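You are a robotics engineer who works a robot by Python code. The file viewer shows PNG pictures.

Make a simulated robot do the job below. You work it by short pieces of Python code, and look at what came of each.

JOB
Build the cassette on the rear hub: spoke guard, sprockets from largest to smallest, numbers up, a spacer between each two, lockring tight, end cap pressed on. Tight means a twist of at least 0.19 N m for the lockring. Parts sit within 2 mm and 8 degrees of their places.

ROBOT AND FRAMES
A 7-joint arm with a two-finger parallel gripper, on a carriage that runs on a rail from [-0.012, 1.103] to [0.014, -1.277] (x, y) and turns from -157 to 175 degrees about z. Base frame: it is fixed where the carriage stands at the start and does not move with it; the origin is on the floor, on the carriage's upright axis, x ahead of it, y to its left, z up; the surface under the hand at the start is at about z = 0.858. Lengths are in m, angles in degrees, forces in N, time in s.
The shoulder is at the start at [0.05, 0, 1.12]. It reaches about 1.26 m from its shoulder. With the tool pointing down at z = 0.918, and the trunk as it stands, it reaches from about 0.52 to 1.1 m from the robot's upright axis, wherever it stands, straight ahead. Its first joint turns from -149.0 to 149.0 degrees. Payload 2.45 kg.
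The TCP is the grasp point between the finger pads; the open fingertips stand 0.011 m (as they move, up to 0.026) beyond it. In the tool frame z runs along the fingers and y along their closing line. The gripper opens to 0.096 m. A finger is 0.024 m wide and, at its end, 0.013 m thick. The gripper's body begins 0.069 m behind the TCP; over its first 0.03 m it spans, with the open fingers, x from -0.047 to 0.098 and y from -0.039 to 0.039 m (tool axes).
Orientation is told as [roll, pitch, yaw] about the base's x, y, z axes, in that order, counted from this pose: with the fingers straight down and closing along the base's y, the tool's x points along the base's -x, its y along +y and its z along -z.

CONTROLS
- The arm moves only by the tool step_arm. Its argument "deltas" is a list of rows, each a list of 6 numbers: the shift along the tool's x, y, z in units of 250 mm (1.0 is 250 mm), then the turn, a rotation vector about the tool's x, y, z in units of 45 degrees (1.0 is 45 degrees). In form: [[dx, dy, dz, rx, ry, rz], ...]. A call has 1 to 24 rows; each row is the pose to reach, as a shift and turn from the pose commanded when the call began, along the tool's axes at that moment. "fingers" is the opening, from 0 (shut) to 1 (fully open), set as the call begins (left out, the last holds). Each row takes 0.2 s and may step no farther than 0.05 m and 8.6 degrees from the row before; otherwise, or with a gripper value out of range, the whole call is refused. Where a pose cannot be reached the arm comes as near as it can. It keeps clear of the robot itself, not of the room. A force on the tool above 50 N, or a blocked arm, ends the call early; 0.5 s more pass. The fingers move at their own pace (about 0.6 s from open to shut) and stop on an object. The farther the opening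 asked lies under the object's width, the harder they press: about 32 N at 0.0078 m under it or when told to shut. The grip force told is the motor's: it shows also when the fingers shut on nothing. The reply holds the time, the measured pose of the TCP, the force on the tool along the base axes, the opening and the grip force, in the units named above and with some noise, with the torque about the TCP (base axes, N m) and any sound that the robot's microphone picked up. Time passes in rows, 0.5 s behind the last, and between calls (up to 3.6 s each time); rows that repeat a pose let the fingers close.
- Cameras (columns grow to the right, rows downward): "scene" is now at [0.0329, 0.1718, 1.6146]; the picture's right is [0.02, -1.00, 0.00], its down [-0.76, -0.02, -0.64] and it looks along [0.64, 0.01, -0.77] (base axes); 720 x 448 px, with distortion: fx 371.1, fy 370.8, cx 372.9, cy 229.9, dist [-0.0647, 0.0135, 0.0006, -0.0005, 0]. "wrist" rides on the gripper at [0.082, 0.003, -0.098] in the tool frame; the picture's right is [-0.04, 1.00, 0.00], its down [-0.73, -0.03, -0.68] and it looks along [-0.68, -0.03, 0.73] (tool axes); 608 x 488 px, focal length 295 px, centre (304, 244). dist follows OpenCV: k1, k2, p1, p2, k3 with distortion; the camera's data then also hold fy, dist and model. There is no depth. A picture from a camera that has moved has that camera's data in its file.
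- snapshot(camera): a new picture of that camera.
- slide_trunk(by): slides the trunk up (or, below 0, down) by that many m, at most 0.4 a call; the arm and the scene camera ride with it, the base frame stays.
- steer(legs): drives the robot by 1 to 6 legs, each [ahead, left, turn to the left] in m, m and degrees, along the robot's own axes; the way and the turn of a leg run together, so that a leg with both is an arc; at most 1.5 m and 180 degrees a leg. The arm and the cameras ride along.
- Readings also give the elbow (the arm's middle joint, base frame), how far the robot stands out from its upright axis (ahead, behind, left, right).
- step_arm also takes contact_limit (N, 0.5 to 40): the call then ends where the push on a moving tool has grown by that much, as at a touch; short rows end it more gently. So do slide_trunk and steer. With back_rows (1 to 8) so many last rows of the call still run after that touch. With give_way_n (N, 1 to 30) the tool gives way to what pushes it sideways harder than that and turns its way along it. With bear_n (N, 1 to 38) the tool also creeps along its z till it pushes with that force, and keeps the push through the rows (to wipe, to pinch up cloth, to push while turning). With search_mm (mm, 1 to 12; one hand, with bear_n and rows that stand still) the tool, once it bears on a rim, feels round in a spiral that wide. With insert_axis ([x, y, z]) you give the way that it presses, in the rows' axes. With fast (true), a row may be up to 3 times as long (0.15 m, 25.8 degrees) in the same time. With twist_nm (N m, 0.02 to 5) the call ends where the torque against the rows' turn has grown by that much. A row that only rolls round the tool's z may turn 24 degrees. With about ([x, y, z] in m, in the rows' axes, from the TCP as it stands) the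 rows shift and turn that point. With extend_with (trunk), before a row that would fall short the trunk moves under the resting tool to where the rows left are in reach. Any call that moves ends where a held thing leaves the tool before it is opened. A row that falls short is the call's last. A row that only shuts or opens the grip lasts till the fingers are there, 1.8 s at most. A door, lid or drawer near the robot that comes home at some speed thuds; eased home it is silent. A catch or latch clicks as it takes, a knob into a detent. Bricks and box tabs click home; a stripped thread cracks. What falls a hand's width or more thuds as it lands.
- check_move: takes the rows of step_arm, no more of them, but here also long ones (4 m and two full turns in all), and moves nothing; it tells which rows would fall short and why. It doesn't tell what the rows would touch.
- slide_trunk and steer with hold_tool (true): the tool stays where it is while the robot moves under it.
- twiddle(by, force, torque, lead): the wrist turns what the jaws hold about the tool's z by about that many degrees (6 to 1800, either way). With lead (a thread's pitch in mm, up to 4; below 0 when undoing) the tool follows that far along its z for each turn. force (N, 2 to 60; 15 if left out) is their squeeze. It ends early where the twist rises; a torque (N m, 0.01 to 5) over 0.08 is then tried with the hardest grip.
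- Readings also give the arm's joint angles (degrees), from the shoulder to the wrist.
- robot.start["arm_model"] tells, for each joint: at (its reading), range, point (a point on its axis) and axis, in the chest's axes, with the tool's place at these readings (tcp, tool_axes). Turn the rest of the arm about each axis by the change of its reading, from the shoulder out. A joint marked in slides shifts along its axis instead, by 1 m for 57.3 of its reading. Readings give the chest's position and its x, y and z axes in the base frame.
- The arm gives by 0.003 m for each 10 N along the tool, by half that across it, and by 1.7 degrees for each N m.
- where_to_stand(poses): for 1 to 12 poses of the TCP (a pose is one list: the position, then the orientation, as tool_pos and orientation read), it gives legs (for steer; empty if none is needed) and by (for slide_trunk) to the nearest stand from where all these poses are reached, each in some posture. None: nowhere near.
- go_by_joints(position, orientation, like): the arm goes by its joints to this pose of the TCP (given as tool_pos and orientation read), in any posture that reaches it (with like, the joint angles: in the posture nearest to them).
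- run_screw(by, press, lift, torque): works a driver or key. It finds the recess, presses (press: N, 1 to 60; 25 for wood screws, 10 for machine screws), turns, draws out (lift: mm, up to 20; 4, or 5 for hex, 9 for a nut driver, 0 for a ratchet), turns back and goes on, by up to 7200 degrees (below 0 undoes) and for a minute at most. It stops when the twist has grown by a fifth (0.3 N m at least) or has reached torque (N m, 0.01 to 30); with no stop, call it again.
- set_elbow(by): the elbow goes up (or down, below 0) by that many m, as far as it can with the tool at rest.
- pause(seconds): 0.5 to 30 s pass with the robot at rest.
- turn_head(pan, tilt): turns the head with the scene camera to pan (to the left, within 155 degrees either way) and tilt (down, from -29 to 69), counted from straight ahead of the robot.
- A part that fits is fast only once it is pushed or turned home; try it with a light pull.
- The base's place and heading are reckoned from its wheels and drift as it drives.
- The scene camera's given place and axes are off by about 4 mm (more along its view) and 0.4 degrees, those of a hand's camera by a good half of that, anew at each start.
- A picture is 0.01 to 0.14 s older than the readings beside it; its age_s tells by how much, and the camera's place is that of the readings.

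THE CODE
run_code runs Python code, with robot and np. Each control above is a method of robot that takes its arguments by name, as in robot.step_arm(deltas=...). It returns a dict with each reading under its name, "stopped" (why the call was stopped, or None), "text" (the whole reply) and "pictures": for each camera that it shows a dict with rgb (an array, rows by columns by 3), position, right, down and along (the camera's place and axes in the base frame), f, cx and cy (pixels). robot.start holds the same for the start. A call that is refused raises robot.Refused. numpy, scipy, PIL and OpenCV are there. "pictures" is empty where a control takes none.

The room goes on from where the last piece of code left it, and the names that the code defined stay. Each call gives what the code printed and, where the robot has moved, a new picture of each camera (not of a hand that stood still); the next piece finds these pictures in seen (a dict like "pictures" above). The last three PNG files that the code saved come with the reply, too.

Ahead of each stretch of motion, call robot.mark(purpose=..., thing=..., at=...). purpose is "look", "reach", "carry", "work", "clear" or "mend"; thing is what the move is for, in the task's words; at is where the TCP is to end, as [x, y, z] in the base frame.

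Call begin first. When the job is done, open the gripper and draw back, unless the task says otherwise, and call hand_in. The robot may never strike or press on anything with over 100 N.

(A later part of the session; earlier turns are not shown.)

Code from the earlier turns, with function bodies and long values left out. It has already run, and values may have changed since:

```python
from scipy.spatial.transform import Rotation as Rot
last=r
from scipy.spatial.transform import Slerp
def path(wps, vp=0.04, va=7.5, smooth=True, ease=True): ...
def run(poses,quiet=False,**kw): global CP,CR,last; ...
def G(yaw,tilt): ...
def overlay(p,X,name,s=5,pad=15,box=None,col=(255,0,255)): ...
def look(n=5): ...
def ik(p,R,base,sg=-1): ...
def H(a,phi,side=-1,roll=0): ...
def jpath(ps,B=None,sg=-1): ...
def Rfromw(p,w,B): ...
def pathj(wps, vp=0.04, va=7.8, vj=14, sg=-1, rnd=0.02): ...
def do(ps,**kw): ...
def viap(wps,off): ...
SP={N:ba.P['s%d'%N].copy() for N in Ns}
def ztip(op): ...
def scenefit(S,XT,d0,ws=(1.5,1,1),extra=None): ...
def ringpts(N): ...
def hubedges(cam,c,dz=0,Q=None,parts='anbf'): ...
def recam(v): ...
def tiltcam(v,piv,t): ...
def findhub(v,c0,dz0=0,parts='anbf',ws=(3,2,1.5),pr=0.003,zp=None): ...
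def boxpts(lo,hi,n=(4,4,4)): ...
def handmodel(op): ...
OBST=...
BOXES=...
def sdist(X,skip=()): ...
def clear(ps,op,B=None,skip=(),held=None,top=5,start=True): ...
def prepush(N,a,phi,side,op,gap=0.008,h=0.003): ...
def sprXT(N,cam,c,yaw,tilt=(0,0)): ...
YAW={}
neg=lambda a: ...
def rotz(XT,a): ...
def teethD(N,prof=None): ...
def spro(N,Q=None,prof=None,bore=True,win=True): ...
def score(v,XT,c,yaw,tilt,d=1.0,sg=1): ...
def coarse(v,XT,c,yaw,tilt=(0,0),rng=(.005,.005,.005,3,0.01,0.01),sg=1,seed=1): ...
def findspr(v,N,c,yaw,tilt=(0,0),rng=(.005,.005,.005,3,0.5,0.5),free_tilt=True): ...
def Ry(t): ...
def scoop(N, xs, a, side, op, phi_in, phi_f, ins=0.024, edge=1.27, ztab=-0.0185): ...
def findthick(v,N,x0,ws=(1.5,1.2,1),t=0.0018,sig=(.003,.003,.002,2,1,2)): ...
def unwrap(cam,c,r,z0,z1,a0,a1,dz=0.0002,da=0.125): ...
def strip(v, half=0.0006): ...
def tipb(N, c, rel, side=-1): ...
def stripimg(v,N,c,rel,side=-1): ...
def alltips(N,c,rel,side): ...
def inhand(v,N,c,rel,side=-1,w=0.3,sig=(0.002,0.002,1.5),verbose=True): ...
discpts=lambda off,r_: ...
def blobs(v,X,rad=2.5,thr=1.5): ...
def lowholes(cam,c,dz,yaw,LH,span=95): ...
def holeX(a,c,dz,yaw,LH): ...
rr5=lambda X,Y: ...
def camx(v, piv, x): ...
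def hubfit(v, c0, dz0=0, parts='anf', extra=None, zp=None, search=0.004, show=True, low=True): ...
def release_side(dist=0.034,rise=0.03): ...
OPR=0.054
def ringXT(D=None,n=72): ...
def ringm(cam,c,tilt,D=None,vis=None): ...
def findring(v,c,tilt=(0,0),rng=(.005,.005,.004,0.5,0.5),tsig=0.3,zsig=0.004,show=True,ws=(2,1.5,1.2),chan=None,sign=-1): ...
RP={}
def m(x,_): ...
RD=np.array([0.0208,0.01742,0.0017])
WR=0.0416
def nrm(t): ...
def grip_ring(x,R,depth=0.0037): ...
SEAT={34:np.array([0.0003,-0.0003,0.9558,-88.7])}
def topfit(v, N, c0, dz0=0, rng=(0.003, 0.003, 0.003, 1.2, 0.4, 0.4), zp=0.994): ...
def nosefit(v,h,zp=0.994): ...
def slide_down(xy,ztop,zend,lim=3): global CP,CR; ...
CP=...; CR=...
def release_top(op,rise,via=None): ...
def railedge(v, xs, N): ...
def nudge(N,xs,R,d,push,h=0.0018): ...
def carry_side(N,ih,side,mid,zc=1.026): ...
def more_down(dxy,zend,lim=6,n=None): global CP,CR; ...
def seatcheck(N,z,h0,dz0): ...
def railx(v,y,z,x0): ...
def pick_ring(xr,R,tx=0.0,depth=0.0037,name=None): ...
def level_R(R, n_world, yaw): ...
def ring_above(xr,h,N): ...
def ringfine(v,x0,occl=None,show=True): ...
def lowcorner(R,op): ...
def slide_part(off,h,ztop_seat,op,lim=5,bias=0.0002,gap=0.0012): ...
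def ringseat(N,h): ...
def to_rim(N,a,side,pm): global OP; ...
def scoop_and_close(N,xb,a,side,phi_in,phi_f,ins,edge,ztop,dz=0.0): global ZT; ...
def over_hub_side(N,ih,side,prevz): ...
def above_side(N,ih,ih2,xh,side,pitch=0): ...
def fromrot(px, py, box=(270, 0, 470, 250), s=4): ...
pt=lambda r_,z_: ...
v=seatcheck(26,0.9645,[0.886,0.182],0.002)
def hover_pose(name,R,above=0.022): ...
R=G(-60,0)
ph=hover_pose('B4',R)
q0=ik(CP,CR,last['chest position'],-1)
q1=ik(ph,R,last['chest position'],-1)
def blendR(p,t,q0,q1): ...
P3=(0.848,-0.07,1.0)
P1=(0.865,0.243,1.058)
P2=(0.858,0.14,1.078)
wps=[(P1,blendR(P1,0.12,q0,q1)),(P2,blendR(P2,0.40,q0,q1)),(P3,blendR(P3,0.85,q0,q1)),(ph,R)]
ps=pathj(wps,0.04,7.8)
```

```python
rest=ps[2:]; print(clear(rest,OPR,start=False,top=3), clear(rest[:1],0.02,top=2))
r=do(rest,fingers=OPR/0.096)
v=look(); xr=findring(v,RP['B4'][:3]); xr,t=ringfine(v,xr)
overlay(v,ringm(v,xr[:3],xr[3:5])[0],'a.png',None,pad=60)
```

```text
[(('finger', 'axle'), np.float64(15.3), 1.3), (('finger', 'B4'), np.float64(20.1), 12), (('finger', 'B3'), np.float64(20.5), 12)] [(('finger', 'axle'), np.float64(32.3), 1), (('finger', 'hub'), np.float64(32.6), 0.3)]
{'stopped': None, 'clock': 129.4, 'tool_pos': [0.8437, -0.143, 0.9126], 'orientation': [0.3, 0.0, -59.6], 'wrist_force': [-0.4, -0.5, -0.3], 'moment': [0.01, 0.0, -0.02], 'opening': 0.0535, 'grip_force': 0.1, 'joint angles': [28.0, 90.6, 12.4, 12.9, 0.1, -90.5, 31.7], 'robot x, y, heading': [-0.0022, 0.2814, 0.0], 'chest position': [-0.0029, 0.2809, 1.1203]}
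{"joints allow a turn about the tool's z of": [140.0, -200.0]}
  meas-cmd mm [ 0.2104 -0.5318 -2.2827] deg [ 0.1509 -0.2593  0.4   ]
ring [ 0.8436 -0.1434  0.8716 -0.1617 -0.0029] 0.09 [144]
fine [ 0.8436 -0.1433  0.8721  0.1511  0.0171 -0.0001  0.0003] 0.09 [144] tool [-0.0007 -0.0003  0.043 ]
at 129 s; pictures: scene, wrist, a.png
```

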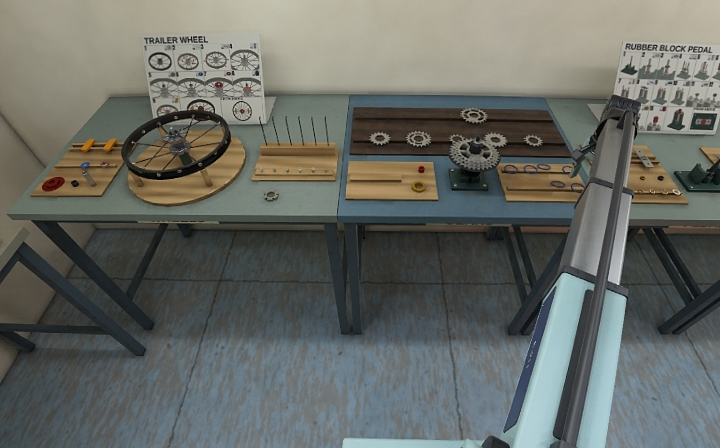

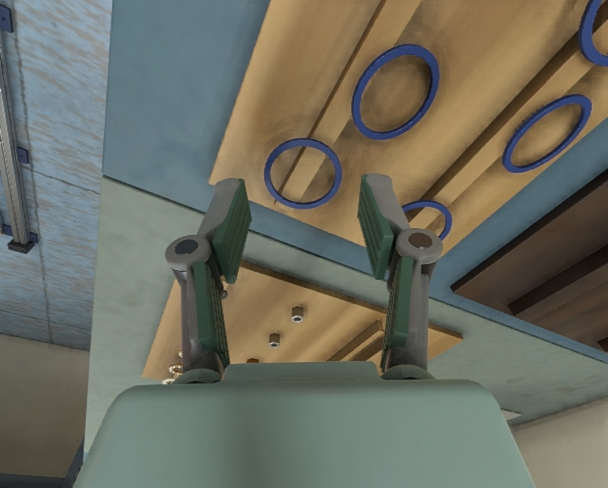

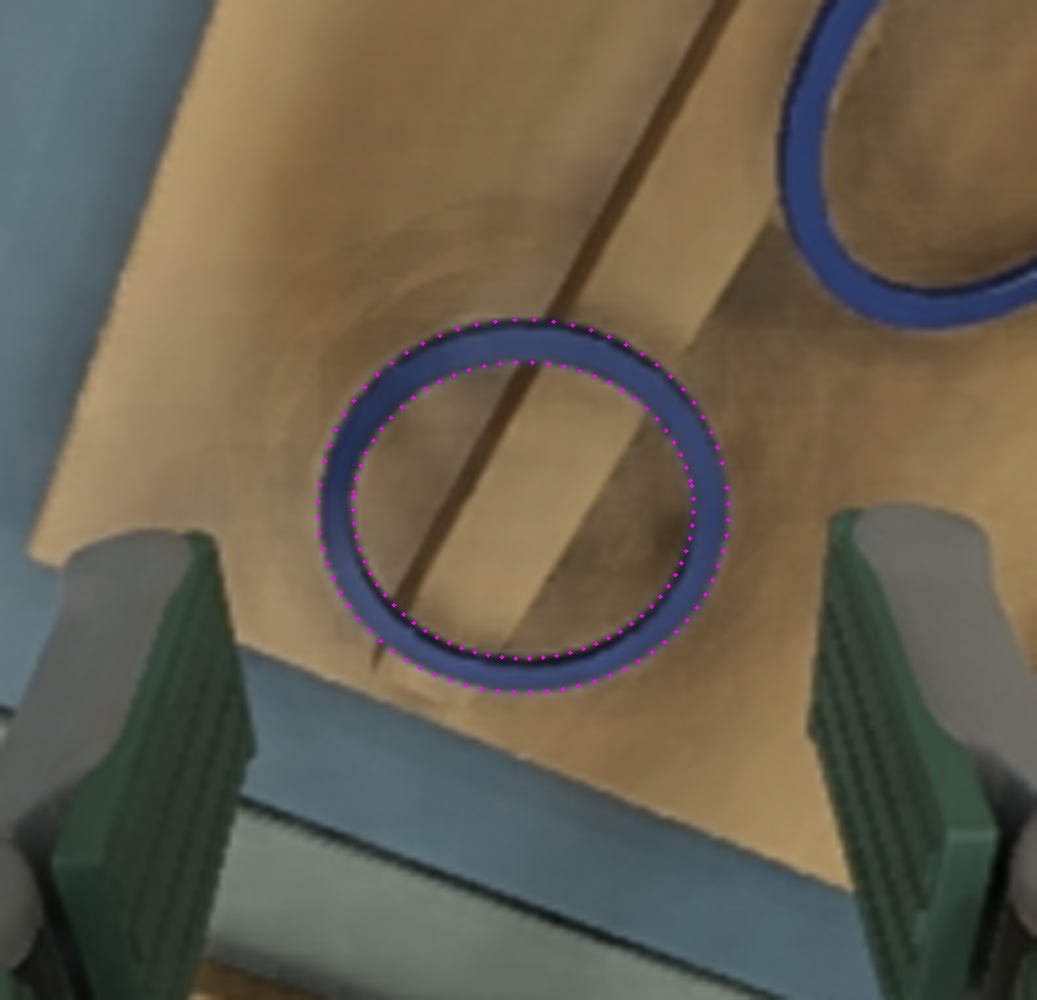

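```python
xr=findring(v,RP['B4'][:3],show=False)
gp=xr[:3]-[0,0,RD[2]/2]-CR@np.array([0,0,ztip(WR)-0.0037])
cl=clear([(gp,CR)],OPR,skip=('B4',),top=4); print(cl)
if cl[0][1]>2:
    robot.mark(purpose='reach',thing='spacer',at=list(map(float,gp)))
    x=pick_ring(xr,CR.copy(),0.0,0.0037,'B4')
```

```text
[(('finger', 'B3'), np.float64(6.9), 1), (('finger', 'railB'), np.float64(10.0), 1), (('finger', 'boards'), np.float64(10.2), 1), (('finger', 'table'), np.float64(16.7), 1)]
[(('finger', 'B3'), np.float64(6.9), 4), (('finger', 'railB'), np.float64(10.0), 5), (('finger', 'boards'), np.float64(10.2), 5)]
{'stopped': None, 'clock': 130.9, 'tool_pos': [0.8461, -0.1427, 0.8909], 'orientation': [0.2, -0.1, -59.6], 'wrist_force': [-0.1, -0.1, 0.0], 'moment': [-0.01, 0.04, -0.02], 'opening': 0.0535, 'grip_force': 0.0, 'joint angles': [27.9, 89.2, 12.5, 13.0, 0.1, -89.1, 31.7], 'robot x, y, heading': [-0.0022, 0.2814, 0.0], 'chest position': [-0.0028, 0.2808, 1.1203]}
{"joints allow a turn about the tool's z of": [140.0, -200.0]}
  meas-cmd mm [ 2.4943  0.7069 -1.0429] deg [ 0.0142 -0.2232  0.4002]
{'stopped': None, 'clock': 131.4, 'tool_pos': [0.8461, -0.1427, 0.8909], 'orientation': [0.0, -0.1, -60.2], 'wrist_force': [0.7, 0.5, 0.3], 'moment': [0.0, 0.0, -0.01], 'opening': 0.0404, 'grip_force': 10.0, 'joint angles': [27.9, 89.2, 12.5, 13.0, 0.1, -89.1, 32.1], 'robot x, y, heading': [-0.0022, 0.2814, 0.0], 'chest position': [-0.0028, 0.2809, 1.1203]}
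{'mean force': [-0.3, 0.18, 0.23], "joints allow a turn about the tool's z of": [140.0, -200.0]}
  meas-cmd mm [ 2.4943  0.7069 -1.0429] deg [-0.0867 -0.0498 -0.2   ]
ring [ 0.8435 -0.1433  0.872   0.1576 -2.2833] 0.09 [122]
tool [ 0.0002 -0.      0.02  ]
at 131 s; pictures: scene, wrist, a.png
```

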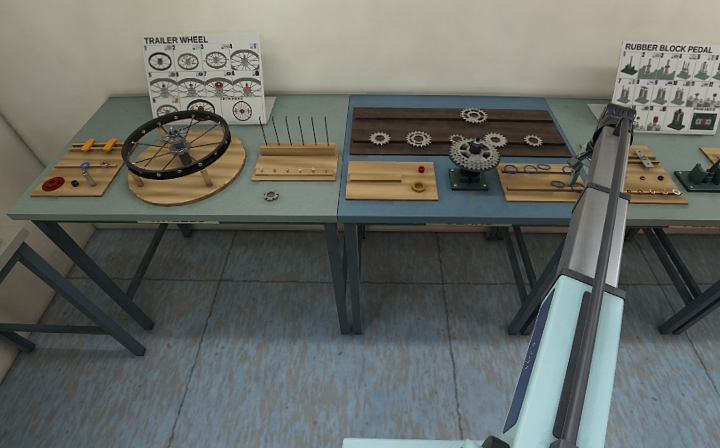

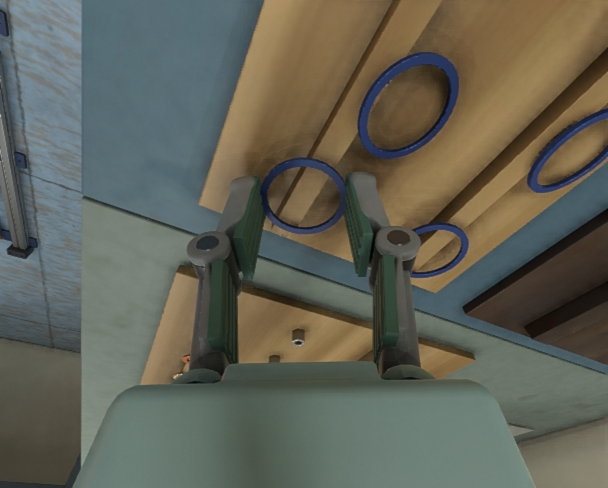

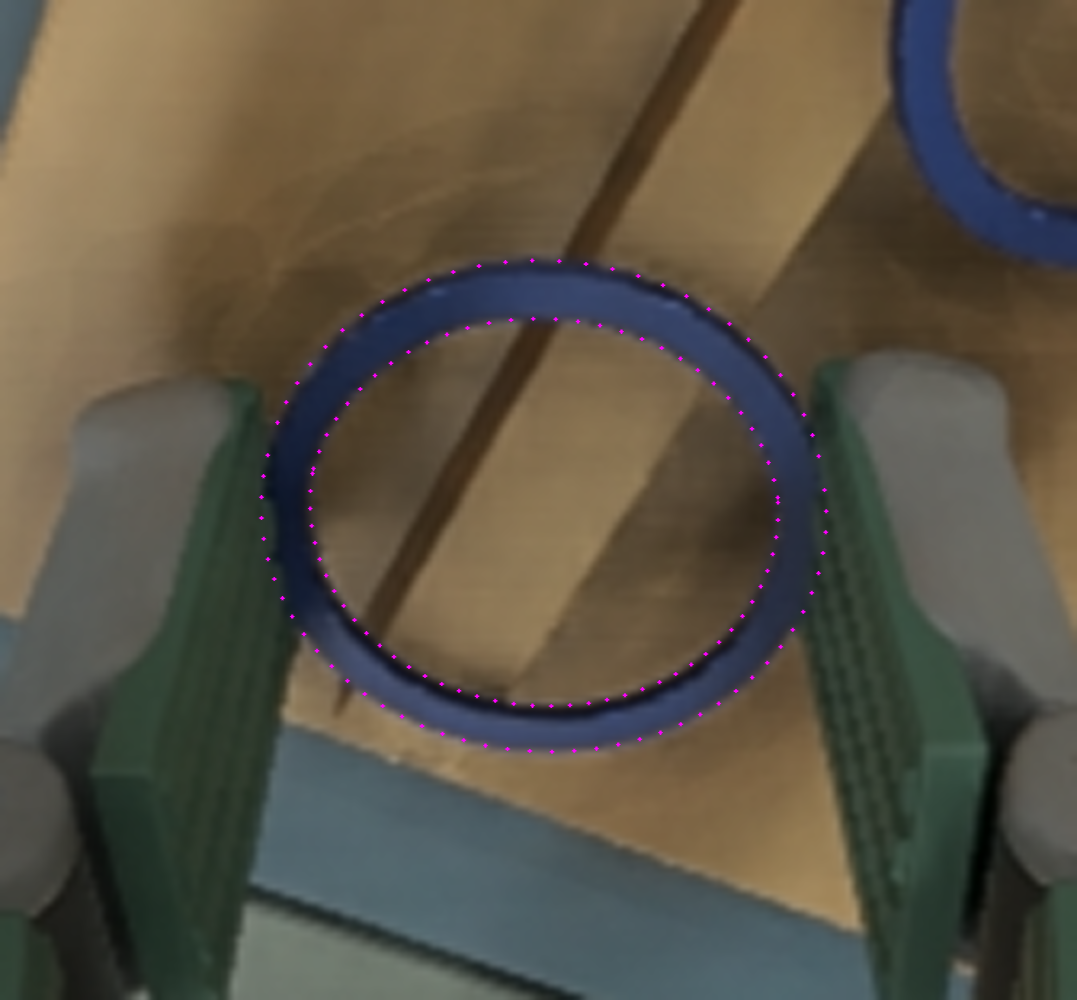

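```python
def carry_ring(x,yaw,N,mids,zc=1.03):
    off=CR.T@(x[:3]-CP); R=level_R(CR,nrm(x[3:5]),yaw); c=x[:3]
    sl=Slerp([0,1],Rot.from_matrix([CR,R]))
    wps=viap([(c+[0,0,0.05],CR.copy())]+[(m_,sl(t).as_matrix()) for m_,t in mids]+[((0.886,0.1818,zc),R)],off)
    ps=path(wps,0.04,7); cl=clear(ps[1:],WR,held=discpts(off,0.021) if False else None,start=False,top=4); print(len(ps),cl)
    return ps,off
ps,off=carry_ring(x,-60,26,[((0.865,0.02,1.02),0.6),((0.882,0.14,1.042),0.95)])
robot.mark(purpose='carry',thing='spacer',at=list(map(float,ps[-1][0])))
r=do(ps)
v=look(); xr=findring(v,CP+CR@off,rng=(.002,.002,.002,3,3),tsig=5); xr,t=ringfine(v,xr); h=topfit(v,26,[0.886,0.182],0.0)
overlay(v,ringm(v,xr[:3],xr[3:5])[0],'a.png',None,pad=60)
```

```text
12 [(('finger', 'axle'), np.float64(15.3), 9.3), (('finger', 'hub'), np.float64(24.5), 10), (('finger', 'B3'), np.float64(45.6), 0), (('finger', 'railB'), np.float64(48.8), 0)]
{'stopped': None, 'clock': 134.4, 'tool_pos': [0.887, 0.1825, 1.0472], 'orientation': [-1.8, 0.8, -60.3], 'wrist_force': [0.3, -1.2, 0.0], 'moment': [0.01, -0.02, -0.01], 'opening': 0.0404, 'grip_force': 12.3, 'joint angles': [6.6, 99.6, 11.4, 11.9, -0.5, -101.5, 53.4], 'robot x, y, heading': [-0.0022, 0.2813, 0.0], 'chest position': [-0.0029, 0.2808, 1.1203]}
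{"joints allow a turn about the tool's z of": [110.0, -220.0]}
  meas-cmd mm [ 0.1184  0.7851 -2.7724] deg [-0.0502 -0.3243 -0.286 ]
ring [0.8858 0.182  1.0305 0.3751 0.1895] 0.15 [114]
fine [ 0.8859  0.1819  1.0304  0.2683  0.3458 -0.0001  0.0003] 0.13 [120] tool [ 0.0003 -0.0001  0.0197]
26 [  0.8852   0.1818   0.9663 -89.3324   0.5266   0.2497] score 0.55 res 0.24 [321]
hub [0.8855 0.1815 0.0017 0.5266 0.2497 0.1977]
at 134 s; pictures: scene, wrist, a.png
```

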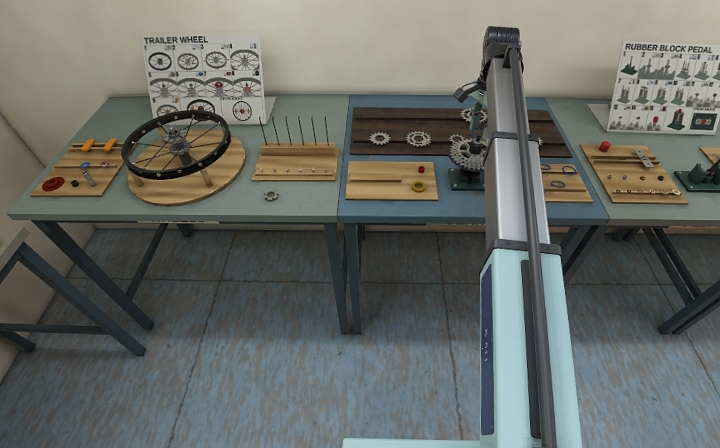

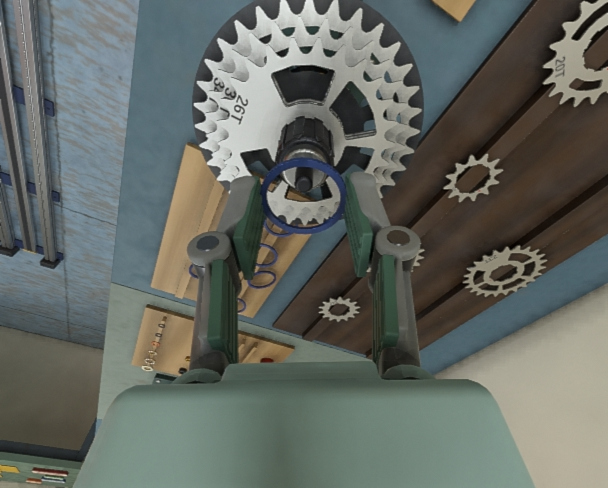

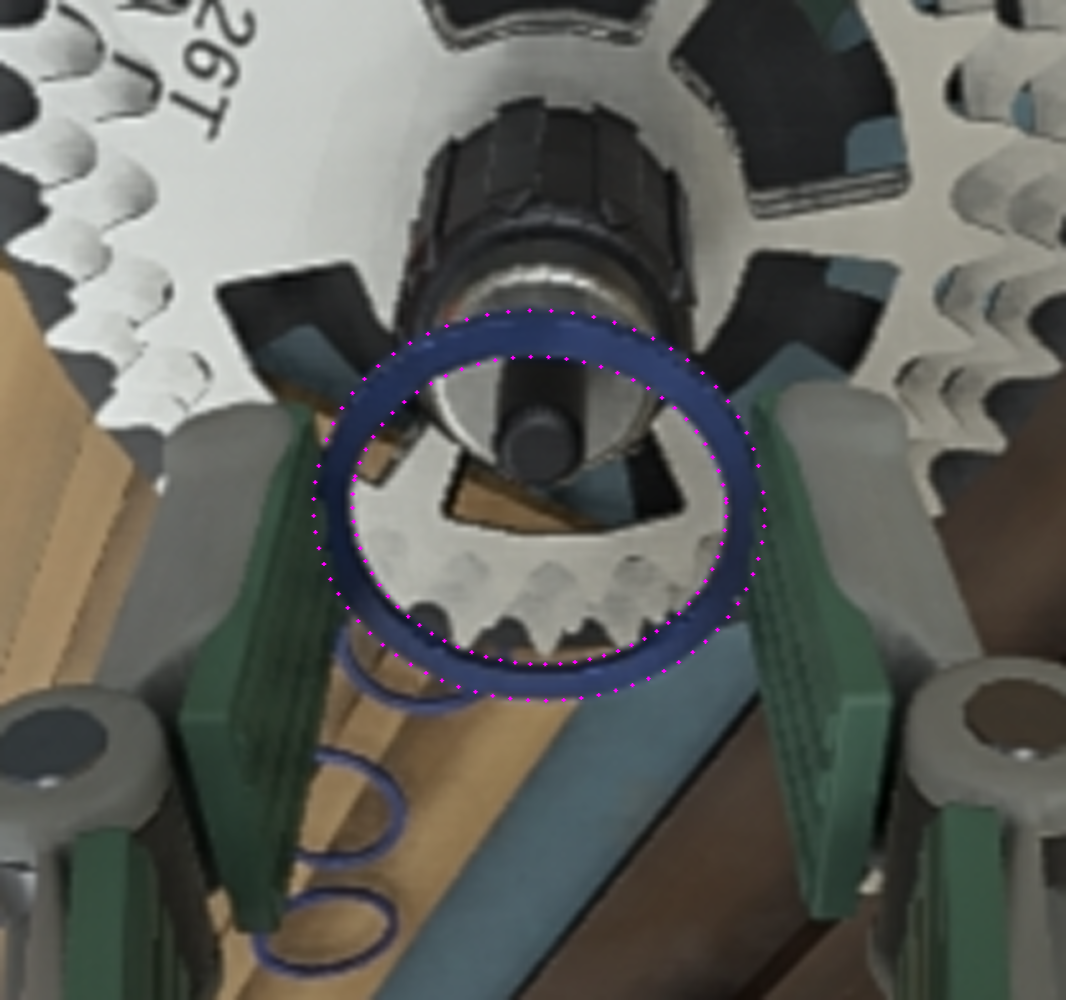

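```python
offh=CR.T@(xr[:3]-CP)
h,off_=ring_above(xr[:5],h,26)
print('d mm',(h[:2]-(CP+CR@offh)[:2])*1000)
```

```text
{'stopped': None, 'clock': 135.6, 'tool_pos': [0.8877, 0.1821, 1.016], 'orientation': [-1.8, 0.8, -60.3], 'wrist_force': [0.4, -0.1, 0.9], 'moment': [-0.03, 0.01, 0.05], 'opening': 0.0404, 'grip_force': 12.1, 'joint angles': [6.6, 97.4, 11.3, 11.7, -0.4, -99.4, 53.5], 'robot x, y, heading': [-0.0022, 0.2814, 0.0], 'chest position': [-0.0029, 0.2809, 1.1203]}
{"joints allow a turn about the tool's z of": [110.0, -220.0]}
  meas-cmd mm [ 1.1658  0.8259 -0.0714] deg [-0.0502 -0.3243 -0.286 ]
26 [  0.885    0.1805   0.9646 -89.3122   0.2393   0.1829] score 0.42 res 0.21 [265]
hub [ 0.8853  0.1803 -0.0001  0.2393  0.1829  0.2178]
ring [ 0.8856  0.1812  0.9962 -0.6381  0.4583] 0.23 [116]
tool [ 0.0001 -0.0002  0.0199] ring [0.8855 0.1815 0.9965]
d mm [-0.1807 -1.211 ]
at 136 s; pictures: scene, wrist, a.png
```

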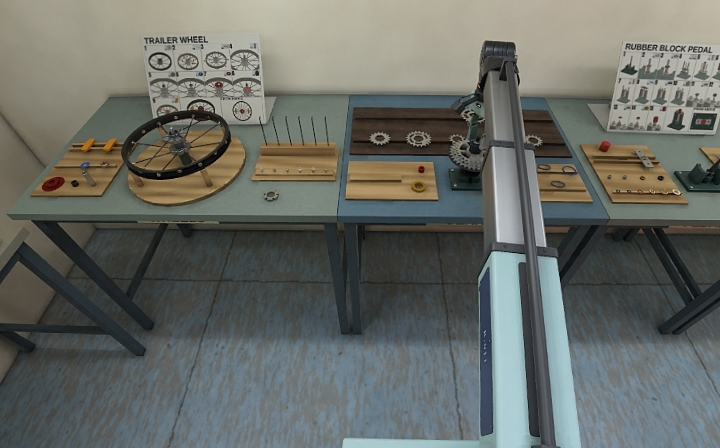

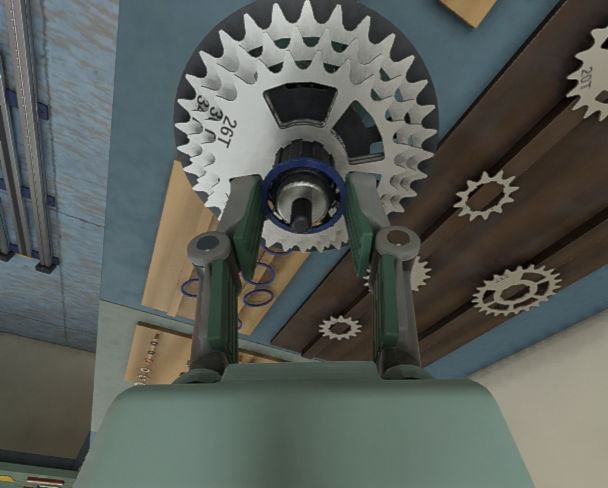

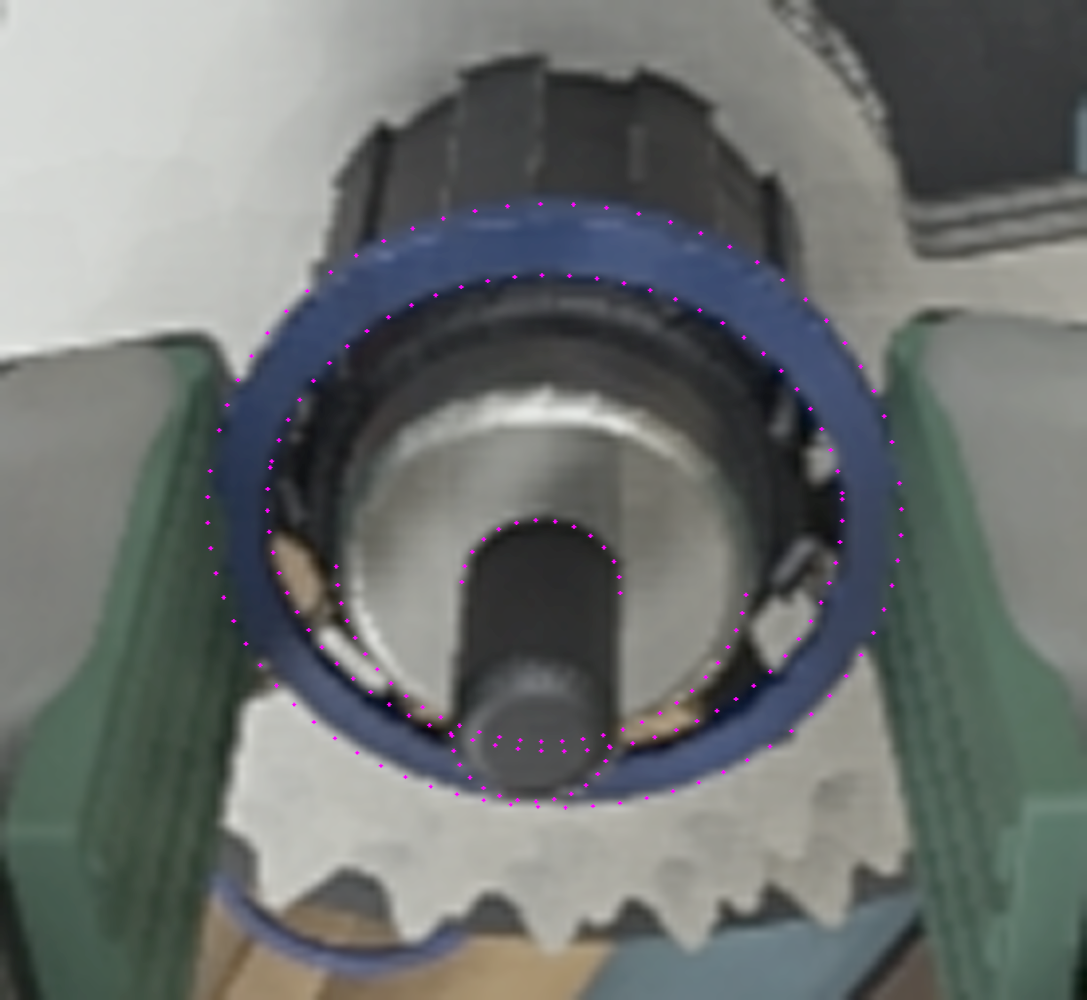

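```python
r,zend=slide_part(offh,h,SEAT[26][2],WR); print(CP,zend)
```

```text
{'stopped': None, 'clock': 137.5, 'tool_pos': [0.8871, 0.1802, 0.9909], 'orientation': [-1.8, 0.8, -60.3], 'wrist_force': [0.1, -0.5, 0.0], 'moment': [-0.03, -0.02, 0.01], 'opening': 0.0404, 'grip_force': 11.5, 'joint angles': [6.6, 95.9, 11.2, 11.6, -0.4, -97.8, 53.4], 'robot x, y, heading': [-0.0022, 0.2813, 0.0], 'chest position': [-0.0028, 0.2809, 1.1203]}
{"joints allow a turn about the tool's z of": [120.0, -220.0]}
  meas-cmd mm [ 0.8464 -0.0363 -0.9849] deg [-0.0502 -0.3243 -0.286 ]
[0.8863 0.1802 0.9919] 0.9918849142617681
at 138 s; pictures: scene, wrist
```

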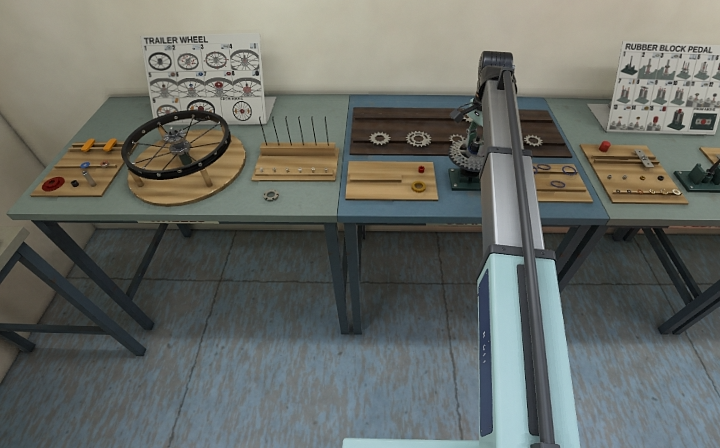

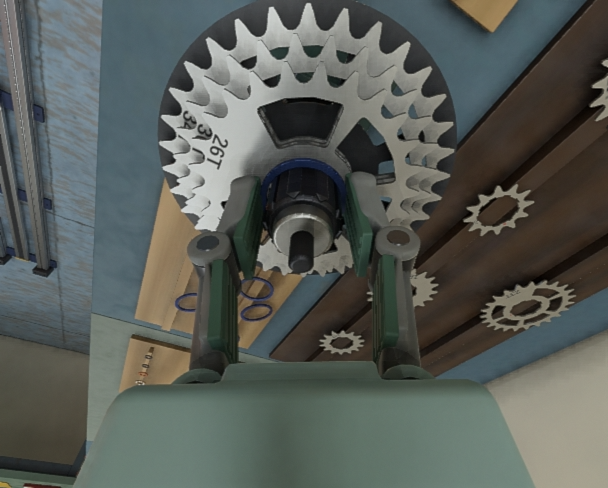

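```python
r=release_top(0.052,0.066); h=ringseat(26,h)
print(SP,YAW,BOXES)
```

```text
{'stopped': None, 'clock': 139.3, 'tool_pos': [0.8874, 0.1801, 1.0573], 'orientation': [-1.8, 0.8, -60.3], 'wrist_force': [0.0, 0.0, -0.1], 'moment': [0.0, 0.02, 0.0], 'opening': 0.0517, 'grip_force': 0.1, 'joint angles': [6.7, 100.2, 11.5, 11.9, -0.4, -102.1, 53.3], 'robot x, y, heading': [-0.0022, 0.2814, 0.0], 'chest position': [-0.0029, 0.2808, 1.1203]}
{"joints allow a turn about the tool's z of": [120.0, -220.0]}
  meas-cmd mm [ 1.1464 -0.1363 -0.5849] deg [-0.0502 -0.3243 -0.286 ]
26 [  0.8851   0.1811   0.965  -89.2841   0.4735   0.3962] score 0.6 res 0.25 [374]
hub [0.8854 0.1808 0.0004 0.4735 0.3962 0.2459]
{34: array([1.2096, 0.2859, 3.8551]), 30: array([ 1.2135, -0.053 , 10.6779]), 26: array([ 1.2076,  0.4555, 11.4289]), 23: array([ 1.2188,  0.1148, 12.1822]), 20: array([ 1.0695,  0.3242, 10.6118]), 18: array([ 1.0725,  0.065 , 10.6538]), 16: array([1.068 , 0.4538, 9.361 ]), 14: array([ 1.0741, -0.0646, 17.0762]), 12: array([ 1.0711,  0.1947, 20.6494])} {34: np.float64(-54.380163154160954), 30: np.float64(-139.32206033637357), 26: np.float64(-9.340292068459043), 23: np.float64(-105.20911820500166), 20: np.float64(-34.38815540986634), 18: np.float64(-159.3461773457985), 16: np.float64(-69.38897262844185), 14: np.float64(-124.3523975388853), 12: np.float64(-24.35055316050847)} {'nearrail': ((1.058, -0.15, 0.85), (1.08, 0.54, 0.869)), 'farrail': ((1.197, -0.15, 0.85), (1.223, 0.54, 0.869)), 'boards': ((0.79, -0.16, 0.8), (1.272, 0.555, 0.8585)), 'table': ((0.72, -2, 0.8), (1.4, 2, 0.852)), 'railA': ((0.916, -0.165, 0.85), (0.93, 0.072, 0.869)), 'railB': ((0.837, -0.165, 0.85), (0.851, 0.072, 0.869))}
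at 139 s; pictures: scene, wrist, a.png
```

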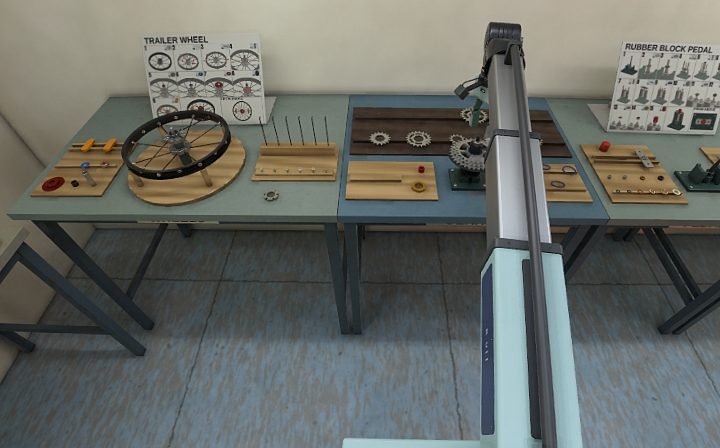

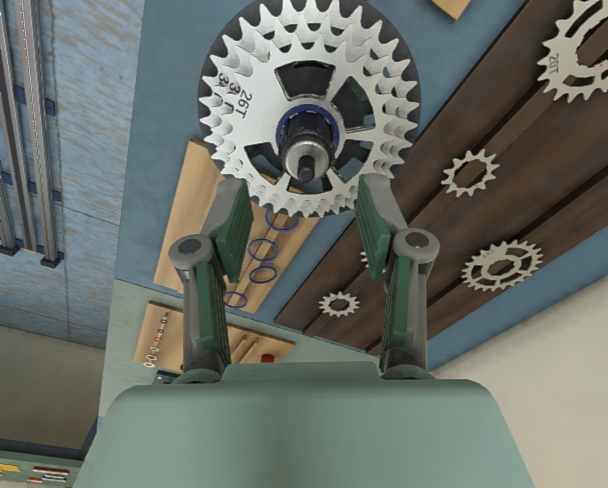

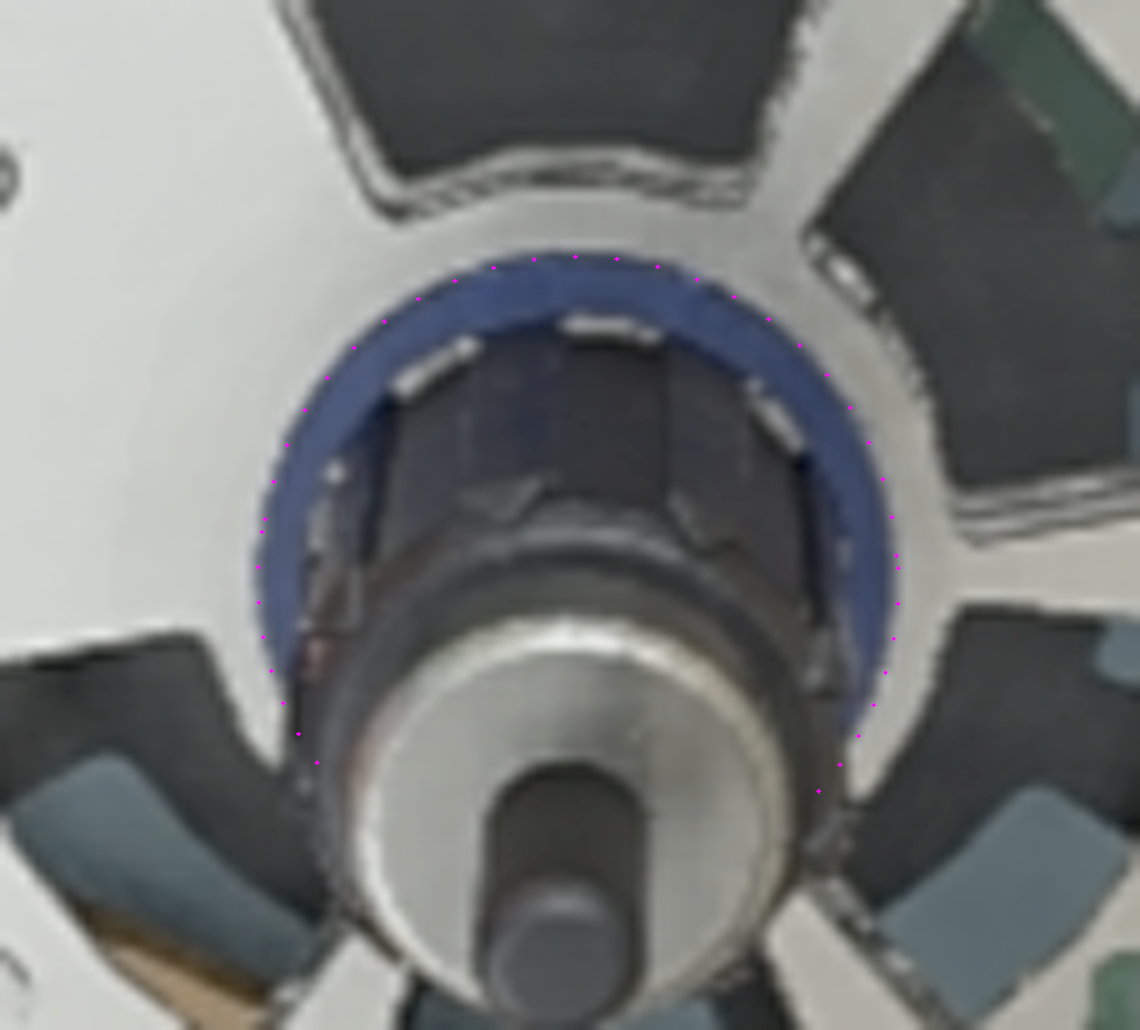

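```python
print(OBST)
for a in (15,20,25,30):
    OP=0.022
    pre,Rp,dirp=prepush(23,a,27,1,OP,h=0.003)
    xb=np.r_[SP[23][:2]+dirp[:2]*0.0095/dirp[0],0.8700,YAW[23],0,12]
    ZT=0.871-0.0018-0.0105-0.0065+0.0005
    (pi_,Ri),(pf,Rf),off=scoop(23,xb,a,1,OP,19.5,19,ins=0.021,edge=SP[23][0]+0.054)
    print(a,clear([(pre,Rp)],OP,skip=(23,),start=False,top=4)); print('  ',clear([(pi_,Ri),(pf,Rf)],OP,skip=(23,),start=False,top=6)); print('  ',jpath([(pre,Rp),(pi_,Ri),(pf,Rf)]).round(1).tolist())
```

```text
{'guard': (array([0.8865, 0.1824]), 0.075, 0.947, 0.9515), 'hub': (array([0.8865, 0.1824]), 0.017, 0.88, 1.0), 'axle': (array([0.8865, 0.1824]), 0.005, 1.0, 1.015), 'lock': ((0.842, 0.335), 0.021, 0.858, 0.871), 'cap': ((0.919, 0.324), 0.01, 0.858, 0.875), 23: (array([1.2188, 0.1148]), np.float64(0.05063403294525984), 0.869, 0.871), 20: (array([1.0695, 0.3242]), np.float64(0.044592077956522855), 0.869, 0.871), 18: (array([1.0725, 0.065 ]), np.float64(0.04056819256796207), 0.869, 0.871), 16: (array([1.068 , 0.4538]), np.float64(0.03654902618631713), 0.869, 0.871), 14: (array([ 1.0741, -0.0646]), np.float64(0.03253664096721183), 0.869, 0.871), 12: (array([1.0711, 0.1947]), np.float64(0.028534515987742336), 0.869, 0.871), 's34': (array([0.8865, 0.1824]), 0.073, 0.954, 0.956), 'A1': ((0.923, 0.045), 0.0205, 0.86, 0.872), 'A2': ((0.9235, -0.017), 0.0205, 0.86, 0.872), 'A3': ((0.942, -0.066), 0.0205, 0.86, 0.872), 'A4': ((0.925, -0.14), 0.0205, 0.86, 0.872), 'B3': ((0.864, -0.087), 0.0205, 0.86, 0.872), 's30': (array([0.8865, 0.1824]), np.float64(0.06474900368276074), np.float64(0.9581965616417694), np.float64(0.9601965616417694)), 's26': (array([0.8865, 0.1824]), np.float64(0.0566810592970481), np.float64(0.9626531518945859), np.float64(0.9646531518945859))}
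15 [(('finger', 'boards'), np.float64(4.5), 0), (('knuckle', 18), np.float64(7.5), 0), (('finger', 'table'), np.float64(11.0), 0), (('finger', 18), np.float64(17.4), 0)]
   [(('arm', 's34'), np.float64(-2.6), 0), (('finger', 'farrail'), np.float64(-1.9), 1), (('arm', 'guard'), np.float64(-1.7), 0), (('finger', 'boards'), np.float64(-1.7), 0), (('body', 18), np.float64(0.5), 0), (('arm', 's30'), np.float64(2.6), 0)]
   [[14.5, 82.4, 1.0, 51.7, -34.0, 29.3], [14.0, 80.5, 1.0, 68.9, -30.4, 18.8], [14.0, 80.5, 1.0, 69.7, -30.2, 18.1]]
20 [(('finger', 'boards'), np.float64(4.5), 0), (('knuckle', 18), np.float64(7.6), 0), (('finger', 'table'), np.float64(11.0), 0), (('finger', 18), np.float64(17.7), 0)]
   [(('finger', 'farrail'), np.float64(-3.6), 1), (('finger', 'boards'), np.float64(-2.1), 0), (('body', 18), np.float64(1.2), 0), (('finger', 'table'), np.float64(4.4), 0), (('knuckle', 'boards'), np.float64(5.4), 0), (('knuckle', 18), np.float64(8.8), 0)]
   [[15.7, 82.5, 1.0, 55.7, -39.0, 23.3], [15.2, 80.4, 1.0, 72.0, -36.2, 15.8], [15.2, 80.5, 1.0, 72.7, -36.1, 15.2]]
25 [(('finger', 'boards'), np.float64(4.5), 0), (('knuckle', 18), np.float64(7.6), 0), (('finger', 'table'), np.float64(11.0), 0), (('finger', 18), np.float64(17.1), 0)]
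   [(('finger', 'farrail'), np.float64(-5.4), 1), (('finger', 'boards'), np.float64(-2.6), 0), (('body', 18), np.float64(0.2), 0), (('finger', 'table'), np.float64(3.9), 0), (('knuckle', 'boards'), np.float64(4.5), 0), (('body', 'boards'), np.float64(6.6), 0)]
   [[16.8, 82.6, 1.0, 58.5, -44.1, 18.5], [16.2, 80.4, 1.0, 74.3, -42.0, 13.8], [16.2, 80.5, 1.0, 74.9, -41.9, 13.2]]
30 [(('finger', 'boards'), np.float64(4.5), 0), (('knuckle', 18), np.float64(8.7), 0), (('finger', 'table'), np.float64(11.0), 0), (('finger', 18), np.float64(17.7), 0)]
   [(('finger', 'farrail'), np.float64(-7.4), 1), (('finger', 'boards'), np.float64(-3.0), 0), (('body', 18), np.float64(1.7), 0), (('finger', 'table'), np.float64(3.5), 0), (('knuckle', 'boards'), np.float64(3.5), 0), (('body', 'boards'), np.float64(3.9), 0)]
   [[17.8, 82.7, 1.0, 60.4, -49.3, 14.5], [17.1, 80.4, 1.0, 76.0, -47.8, 12.2], [17.1, 80.4, 1.0, 76.5, -47.7, 11.7]]
at 139 s; pictures: none, as the robot has not moved
```

```python
BOXES['farrail']=((1.2025,-0.15,0.85),(1.2233,0.54,0.869))
for a in (18,20,22):
  for phi,dz in ((19.5,0.003),(22,0.004),(24,0.005)):
    pre,Rp,dirp=prepush(23,a,27,1,OP,h=0.003)
    xb=np.r_[SP[23][:2]+dirp[:2]*0.010/dirp[0],0.8700,YAW[23],0,12]
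    (pi_,Ri),(pf,Rf),off=scoop(23,xb,a,1,OP,phi,phi-0.5,ins=0.020,edge=SP[23][0]+0.054)
    print(a,phi,'in',[(k,float(d_)) for k,d_,_ in clear([(pi_+[0,0,dz],Ri)],OP,skip=(23,),start=False,top=6)]); print('     f',[(k,float(d_)) for k,d_,_ in clear([(pf,Rf)],OP,skip=(23,),start=False,top=6)], (pf-pi_).round(4))
```

```text
18 19.5 in [(('finger', 'boards'), 1.4), (('finger', 'farrail'), 2.6), (('body', 18), 3.0), (('arm', 's34'), 7.2), (('finger', 'table'), 7.9), (('arm', 'guard'), 7.9)]
     f [(('finger', 'boards'), 1.7), (('body', 18), 2.9), (('finger', 'farrail'), 3.0), (('arm', 's34'), 6.4), (('arm', 'guard'), 6.9), (('finger', 'table'), 8.2)] [0.0005 0.0003 0.0031]
18 22 in [(('finger', 'boards'), 1.6), (('finger', 'farrail'), 2.7), (('body', 18), 6.9), (('finger', 'table'), 8.1), (('knuckle', 'boards'), 11.2), (('arm', 's34'), 11.2)]
     f [(('finger', 'farrail'), 2.9), (('finger', 'boards'), 4.9), (('body', 18), 9.6), (('finger', 'table'), 11.4), (('arm', 's34'), 11.6), (('arm', 'guard'), 13.0)] [0.0015 0.0003 0.0071]
18 24 in [(('finger', 'boards'), 2.1), (('finger', 'farrail'), 3.0), (('finger', 'table'), 8.6), (('body', 18), 10.3), (('knuckle', 'boards'), 13.1), (('arm', 's34'), 15.0)]
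     f [(('finger', 'farrail'), 2.7), (('finger', 'boards'), 7.4), (('finger', 'table'), 13.9), (('body', 18), 15.2), (('arm', 's34'), 16.8), (('knuckle', 'boards'), 18.1)] [0.0024 0.0003 0.0102]
20 19.5 in [(('finger', 'boards'), 1.2), (('finger', 'farrail'), 2.5), (('body', 18), 4.5), (('finger', 'table'), 7.7), (('knuckle', 'boards'), 8.7), (('knuckle', 18), 12.0)]
     f [(('finger', 'boards'), 1.4), (('finger', 'farrail'), 2.3), (('body', 18), 3.9), (('finger', 'table'), 7.9), (('knuckle', 'boards'), 8.5), (('knuckle', 18), 11.6)] [0.0005 0.0003 0.0031]
20 22 in [(('finger', 'boards'), 1.4), (('finger', 'farrail'), 2.5), (('body', 18), 7.3), (('finger', 'table'), 7.9), (('knuckle', 'boards'), 10.8), (('body', 'boards'), 16.0)]
     f [(('finger', 'farrail'), 2.2), (('finger', 'boards'), 4.6), (('body', 18), 10.1), (('finger', 'table'), 11.1), (('knuckle', 'boards'), 13.6), (('arm', 's34'), 16.7)] [0.0015 0.0003 0.007 ]
20 24 in [(('finger', 'boards'), 1.9), (('finger', 'farrail'), 2.8), (('finger', 'table'), 8.4), (('body', 18), 10.2), (('knuckle', 'boards'), 12.7), (('knuckle', 18), 18.9)]
     f [(('finger', 'farrail'), 2.0), (('finger', 'boards'), 7.1), (('finger', 'table'), 13.6), (('body', 18), 15.3), (('knuckle', 'boards'), 17.6), (('arm', 's34'), 21.3)] [0.0024 0.0003 0.0101]
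22 19.5 in [(('finger', 'boards'), 1.0), (('finger', 'farrail'), 2.3), (('body', 18), 4.0), (('finger', 'table'), 7.5), (('knuckle', 'boards'), 8.3), (('body', 'boards'), 11.4)]
     f [(('finger', 'boards'), 1.2), (('finger', 'farrail'), 1.6), (('body', 18), 3.4), (('finger', 'table'), 7.7), (('knuckle', 'boards'), 8.1), (('body', 'boards'), 10.9)] [0.0005 0.0004 0.003 ]
22 22 in [(('finger', 'boards'), 1.3), (('finger', 'farrail'), 2.4), (('finger', 'table'), 7.8), (('body', 18), 8.2), (('knuckle', 'boards'), 10.5), (('body', 'boards'), 14.9)]
     f [(('finger', 'farrail'), 1.5), (('finger', 'boards'), 4.3), (('body', 18), 10.4), (('finger', 'table'), 10.8), (('knuckle', 'boards'), 13.1), (('body', 'boards'), 17.3)] [0.0014 0.0004 0.0069]
22 24 in [(('finger', 'boards'), 1.7), (('finger', 'farrail'), 2.6), (('finger', 'table'), 8.2), (('body', 18), 11.2), (('knuckle', 'boards'), 12.4), (('body', 'boards'), 17.9)]
     f [(('finger', 'farrail'), 1.3), (('finger', 'boards'), 6.8), (('finger', 'table'), 13.3), (('body', 18), 16.0), (('knuckle', 'boards'), 17.1), (('body', 'boards'), 22.4)] [0.0023 0.0004 0.01  ]
at 139 s; pictures: none, as the robot has not moved
```

```python
a23=21
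xs,Rp,dirp=to_rim(23,a23,1,(1.03,0.115,1.05))
```

```text
13 [(('finger', 'boards'), np.float64(11.5), 13), (('finger', 23), np.float64(12.7), 13), (('knuckle', 18), np.float64(14.0), 13), (('finger', 'axle'), np.float64(15.7), 1.3), (('finger', 'table'), np.float64(18.0), 13)]
[[  7.6 100.2   0.9   1.9 -99.9  51.9]
 [ 12.3  98.7   0.9  16.7 -83.5  43.9]
 [ 15.7  95.    0.9  32.5 -66.   35.6]
 [ 16.3  88.    0.9  47.5 -48.9  28.5]
 [ 15.9  82.9   1.   55.9 -40.3  22.8]]
{'stopped': None, 'clock': 142.6, 'tool_pos': [1.1481, 0.0893, 0.9019], 'orientation': [63.1, 0.0, -69.0], 'wrist_force': [-0.4, -0.1, 0.4], 'moment': [0.03, -0.01, -0.04], 'opening': 0.0216, 'grip_force': 0.1, 'joint angles': [15.9, 82.8, 14.3, 14.7, 56.1, -40.2, 22.5], 'robot x, y, heading': [-0.0022, 0.2814, 0.0], 'chest position': [-0.0028, 0.2809, 1.1203]}
{"joints allow a turn about the tool's z of": [150.0, -190.0]}
  meas-cmd mm [ 0.4463  1.8077 -0.7638] deg [ 0.0358 -0.0934  0.    ]
23 [   1.2197    0.1125    0.872  -105.3534    0.0067    0.0723] score 0.72 res 0.15 [334]
[(np.float64(-20.2), np.float64(-1.8)), (np.float64(-19.0), np.float64(0.8))]
at 143 s; pictures: scene, wrist, a.png
```

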